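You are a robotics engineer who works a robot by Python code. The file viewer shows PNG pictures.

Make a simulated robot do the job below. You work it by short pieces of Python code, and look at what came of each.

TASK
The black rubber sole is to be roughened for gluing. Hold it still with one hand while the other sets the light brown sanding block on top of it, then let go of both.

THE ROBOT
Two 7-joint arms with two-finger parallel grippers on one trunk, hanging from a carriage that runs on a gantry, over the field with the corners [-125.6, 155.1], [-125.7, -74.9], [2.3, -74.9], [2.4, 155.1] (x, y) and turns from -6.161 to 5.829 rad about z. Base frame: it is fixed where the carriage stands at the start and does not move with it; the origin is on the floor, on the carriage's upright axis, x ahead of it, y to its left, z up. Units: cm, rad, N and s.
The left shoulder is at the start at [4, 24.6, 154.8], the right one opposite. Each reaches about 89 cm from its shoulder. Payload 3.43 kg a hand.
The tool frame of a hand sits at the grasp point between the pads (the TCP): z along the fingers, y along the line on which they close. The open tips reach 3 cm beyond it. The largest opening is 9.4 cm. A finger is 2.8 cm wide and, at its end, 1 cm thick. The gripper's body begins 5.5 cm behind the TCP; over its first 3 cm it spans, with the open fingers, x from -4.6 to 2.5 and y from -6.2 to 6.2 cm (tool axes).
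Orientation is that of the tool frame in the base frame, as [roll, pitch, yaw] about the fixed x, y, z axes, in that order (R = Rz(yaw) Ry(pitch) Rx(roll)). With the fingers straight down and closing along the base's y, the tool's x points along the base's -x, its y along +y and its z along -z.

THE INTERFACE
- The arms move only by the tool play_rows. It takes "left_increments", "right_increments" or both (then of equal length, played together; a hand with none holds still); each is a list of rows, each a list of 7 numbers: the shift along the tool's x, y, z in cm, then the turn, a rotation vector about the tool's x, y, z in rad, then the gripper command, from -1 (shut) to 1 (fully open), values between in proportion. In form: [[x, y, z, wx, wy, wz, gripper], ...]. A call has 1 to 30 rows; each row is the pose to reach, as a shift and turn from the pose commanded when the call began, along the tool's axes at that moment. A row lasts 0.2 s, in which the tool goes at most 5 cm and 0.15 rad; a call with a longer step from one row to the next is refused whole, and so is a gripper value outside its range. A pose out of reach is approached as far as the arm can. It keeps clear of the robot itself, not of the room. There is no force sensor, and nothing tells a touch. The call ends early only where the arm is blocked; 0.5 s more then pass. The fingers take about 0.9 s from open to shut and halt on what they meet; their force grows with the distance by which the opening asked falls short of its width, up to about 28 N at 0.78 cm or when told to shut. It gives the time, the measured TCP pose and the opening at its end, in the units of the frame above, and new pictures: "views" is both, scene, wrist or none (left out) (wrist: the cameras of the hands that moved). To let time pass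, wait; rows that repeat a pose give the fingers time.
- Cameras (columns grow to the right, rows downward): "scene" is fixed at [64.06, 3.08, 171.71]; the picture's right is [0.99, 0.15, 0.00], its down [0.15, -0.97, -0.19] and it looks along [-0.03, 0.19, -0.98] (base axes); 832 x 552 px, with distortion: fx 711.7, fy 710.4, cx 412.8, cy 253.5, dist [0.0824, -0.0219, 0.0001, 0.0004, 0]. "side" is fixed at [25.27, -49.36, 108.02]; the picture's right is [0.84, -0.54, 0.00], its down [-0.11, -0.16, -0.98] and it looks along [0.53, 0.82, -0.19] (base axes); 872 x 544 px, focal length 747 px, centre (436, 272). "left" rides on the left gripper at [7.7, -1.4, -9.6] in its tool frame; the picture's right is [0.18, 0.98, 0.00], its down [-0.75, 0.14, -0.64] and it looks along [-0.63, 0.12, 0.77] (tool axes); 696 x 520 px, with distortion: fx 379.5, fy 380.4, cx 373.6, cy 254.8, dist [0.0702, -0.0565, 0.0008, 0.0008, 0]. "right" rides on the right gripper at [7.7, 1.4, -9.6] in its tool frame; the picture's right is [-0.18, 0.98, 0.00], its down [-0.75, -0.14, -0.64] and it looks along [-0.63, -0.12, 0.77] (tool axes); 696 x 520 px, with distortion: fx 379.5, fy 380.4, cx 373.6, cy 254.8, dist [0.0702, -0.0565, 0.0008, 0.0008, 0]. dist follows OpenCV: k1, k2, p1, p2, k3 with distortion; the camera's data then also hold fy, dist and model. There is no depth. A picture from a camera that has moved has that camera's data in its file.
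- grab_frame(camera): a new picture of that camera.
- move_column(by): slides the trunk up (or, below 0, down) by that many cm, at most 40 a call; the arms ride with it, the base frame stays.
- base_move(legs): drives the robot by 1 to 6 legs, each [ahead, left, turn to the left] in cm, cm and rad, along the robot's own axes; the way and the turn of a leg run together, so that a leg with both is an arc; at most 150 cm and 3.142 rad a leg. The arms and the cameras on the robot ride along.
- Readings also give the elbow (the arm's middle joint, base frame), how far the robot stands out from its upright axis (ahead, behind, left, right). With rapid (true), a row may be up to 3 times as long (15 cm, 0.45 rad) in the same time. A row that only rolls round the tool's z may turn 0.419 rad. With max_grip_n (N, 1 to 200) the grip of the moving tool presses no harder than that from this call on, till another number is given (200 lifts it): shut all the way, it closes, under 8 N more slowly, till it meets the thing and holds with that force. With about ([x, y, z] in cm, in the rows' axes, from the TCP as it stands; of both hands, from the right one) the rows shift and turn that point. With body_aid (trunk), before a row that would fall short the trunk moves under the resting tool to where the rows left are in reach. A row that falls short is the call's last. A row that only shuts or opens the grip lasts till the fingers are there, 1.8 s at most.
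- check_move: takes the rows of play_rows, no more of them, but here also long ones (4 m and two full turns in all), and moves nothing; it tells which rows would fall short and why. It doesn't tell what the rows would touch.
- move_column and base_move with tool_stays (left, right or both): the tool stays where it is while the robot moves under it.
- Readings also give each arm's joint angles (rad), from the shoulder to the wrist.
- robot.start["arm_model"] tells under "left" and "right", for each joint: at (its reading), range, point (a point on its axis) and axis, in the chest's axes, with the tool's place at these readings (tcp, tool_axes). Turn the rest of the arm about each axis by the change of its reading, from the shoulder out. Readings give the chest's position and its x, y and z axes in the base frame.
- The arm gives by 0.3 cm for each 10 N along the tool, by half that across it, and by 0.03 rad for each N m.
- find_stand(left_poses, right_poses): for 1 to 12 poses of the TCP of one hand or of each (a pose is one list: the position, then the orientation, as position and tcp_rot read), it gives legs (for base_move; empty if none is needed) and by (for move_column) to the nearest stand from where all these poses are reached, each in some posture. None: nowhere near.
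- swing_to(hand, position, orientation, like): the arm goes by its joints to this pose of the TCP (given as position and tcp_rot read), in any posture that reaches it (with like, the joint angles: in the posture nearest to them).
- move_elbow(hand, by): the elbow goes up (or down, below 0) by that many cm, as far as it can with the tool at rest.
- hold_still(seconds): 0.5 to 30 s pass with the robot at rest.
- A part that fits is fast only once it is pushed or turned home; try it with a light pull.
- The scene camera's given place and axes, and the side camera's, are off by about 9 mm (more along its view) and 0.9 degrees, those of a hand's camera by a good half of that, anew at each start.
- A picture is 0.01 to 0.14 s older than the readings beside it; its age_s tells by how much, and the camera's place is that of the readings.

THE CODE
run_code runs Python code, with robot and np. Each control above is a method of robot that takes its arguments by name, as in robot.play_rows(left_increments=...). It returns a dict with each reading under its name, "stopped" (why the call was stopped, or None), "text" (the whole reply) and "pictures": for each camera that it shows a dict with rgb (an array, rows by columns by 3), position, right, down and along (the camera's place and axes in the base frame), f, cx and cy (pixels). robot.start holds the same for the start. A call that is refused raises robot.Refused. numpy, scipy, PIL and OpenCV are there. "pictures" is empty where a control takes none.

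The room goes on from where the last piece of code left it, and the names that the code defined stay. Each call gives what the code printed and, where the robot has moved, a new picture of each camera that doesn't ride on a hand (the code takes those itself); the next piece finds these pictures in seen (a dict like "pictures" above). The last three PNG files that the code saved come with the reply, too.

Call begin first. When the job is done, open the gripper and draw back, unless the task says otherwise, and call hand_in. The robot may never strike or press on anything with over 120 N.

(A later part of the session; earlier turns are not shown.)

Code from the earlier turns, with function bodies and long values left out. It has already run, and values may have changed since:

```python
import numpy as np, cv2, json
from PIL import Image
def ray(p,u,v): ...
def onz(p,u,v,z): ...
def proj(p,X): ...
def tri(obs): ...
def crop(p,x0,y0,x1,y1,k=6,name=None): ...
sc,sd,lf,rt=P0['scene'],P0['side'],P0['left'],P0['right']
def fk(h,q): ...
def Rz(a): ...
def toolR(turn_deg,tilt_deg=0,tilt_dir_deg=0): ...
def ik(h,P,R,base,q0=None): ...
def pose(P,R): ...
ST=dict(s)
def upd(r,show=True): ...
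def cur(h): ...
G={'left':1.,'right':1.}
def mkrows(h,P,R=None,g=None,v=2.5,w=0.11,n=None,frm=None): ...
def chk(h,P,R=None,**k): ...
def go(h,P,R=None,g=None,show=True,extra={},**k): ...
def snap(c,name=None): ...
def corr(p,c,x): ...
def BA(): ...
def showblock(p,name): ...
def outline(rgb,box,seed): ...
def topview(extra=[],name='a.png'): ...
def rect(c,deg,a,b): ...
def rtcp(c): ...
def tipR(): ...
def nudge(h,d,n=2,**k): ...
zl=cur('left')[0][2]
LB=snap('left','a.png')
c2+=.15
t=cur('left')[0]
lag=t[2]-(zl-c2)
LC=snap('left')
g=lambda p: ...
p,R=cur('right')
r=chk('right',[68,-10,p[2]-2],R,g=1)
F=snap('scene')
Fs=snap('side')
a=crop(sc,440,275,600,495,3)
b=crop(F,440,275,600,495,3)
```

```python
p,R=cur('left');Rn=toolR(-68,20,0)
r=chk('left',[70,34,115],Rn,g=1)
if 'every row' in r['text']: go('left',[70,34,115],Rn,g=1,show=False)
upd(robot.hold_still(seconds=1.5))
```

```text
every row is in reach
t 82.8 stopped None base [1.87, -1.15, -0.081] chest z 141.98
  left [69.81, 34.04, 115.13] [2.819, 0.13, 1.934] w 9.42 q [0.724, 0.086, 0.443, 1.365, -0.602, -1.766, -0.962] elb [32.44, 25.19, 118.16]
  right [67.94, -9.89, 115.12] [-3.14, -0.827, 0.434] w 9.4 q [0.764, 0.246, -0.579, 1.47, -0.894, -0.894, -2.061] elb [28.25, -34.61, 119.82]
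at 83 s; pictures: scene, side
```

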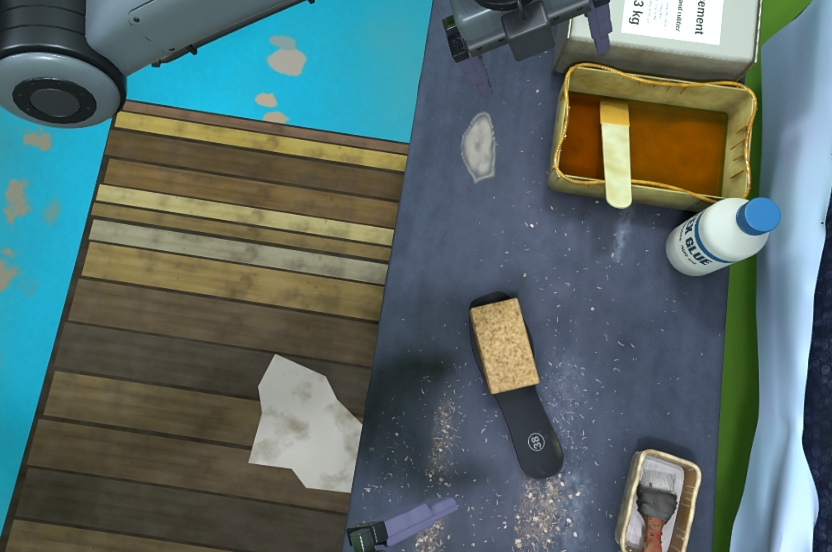

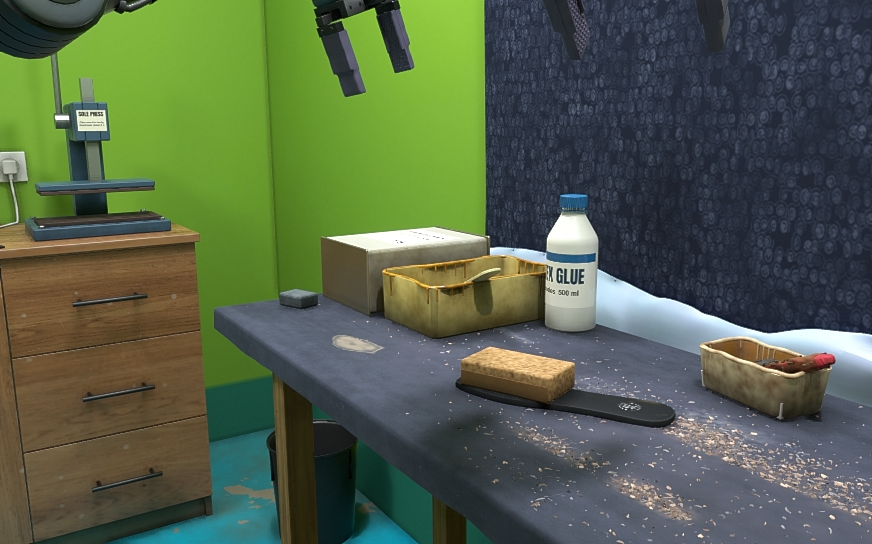

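Request:
hand_in()

```text
Handed in.
```

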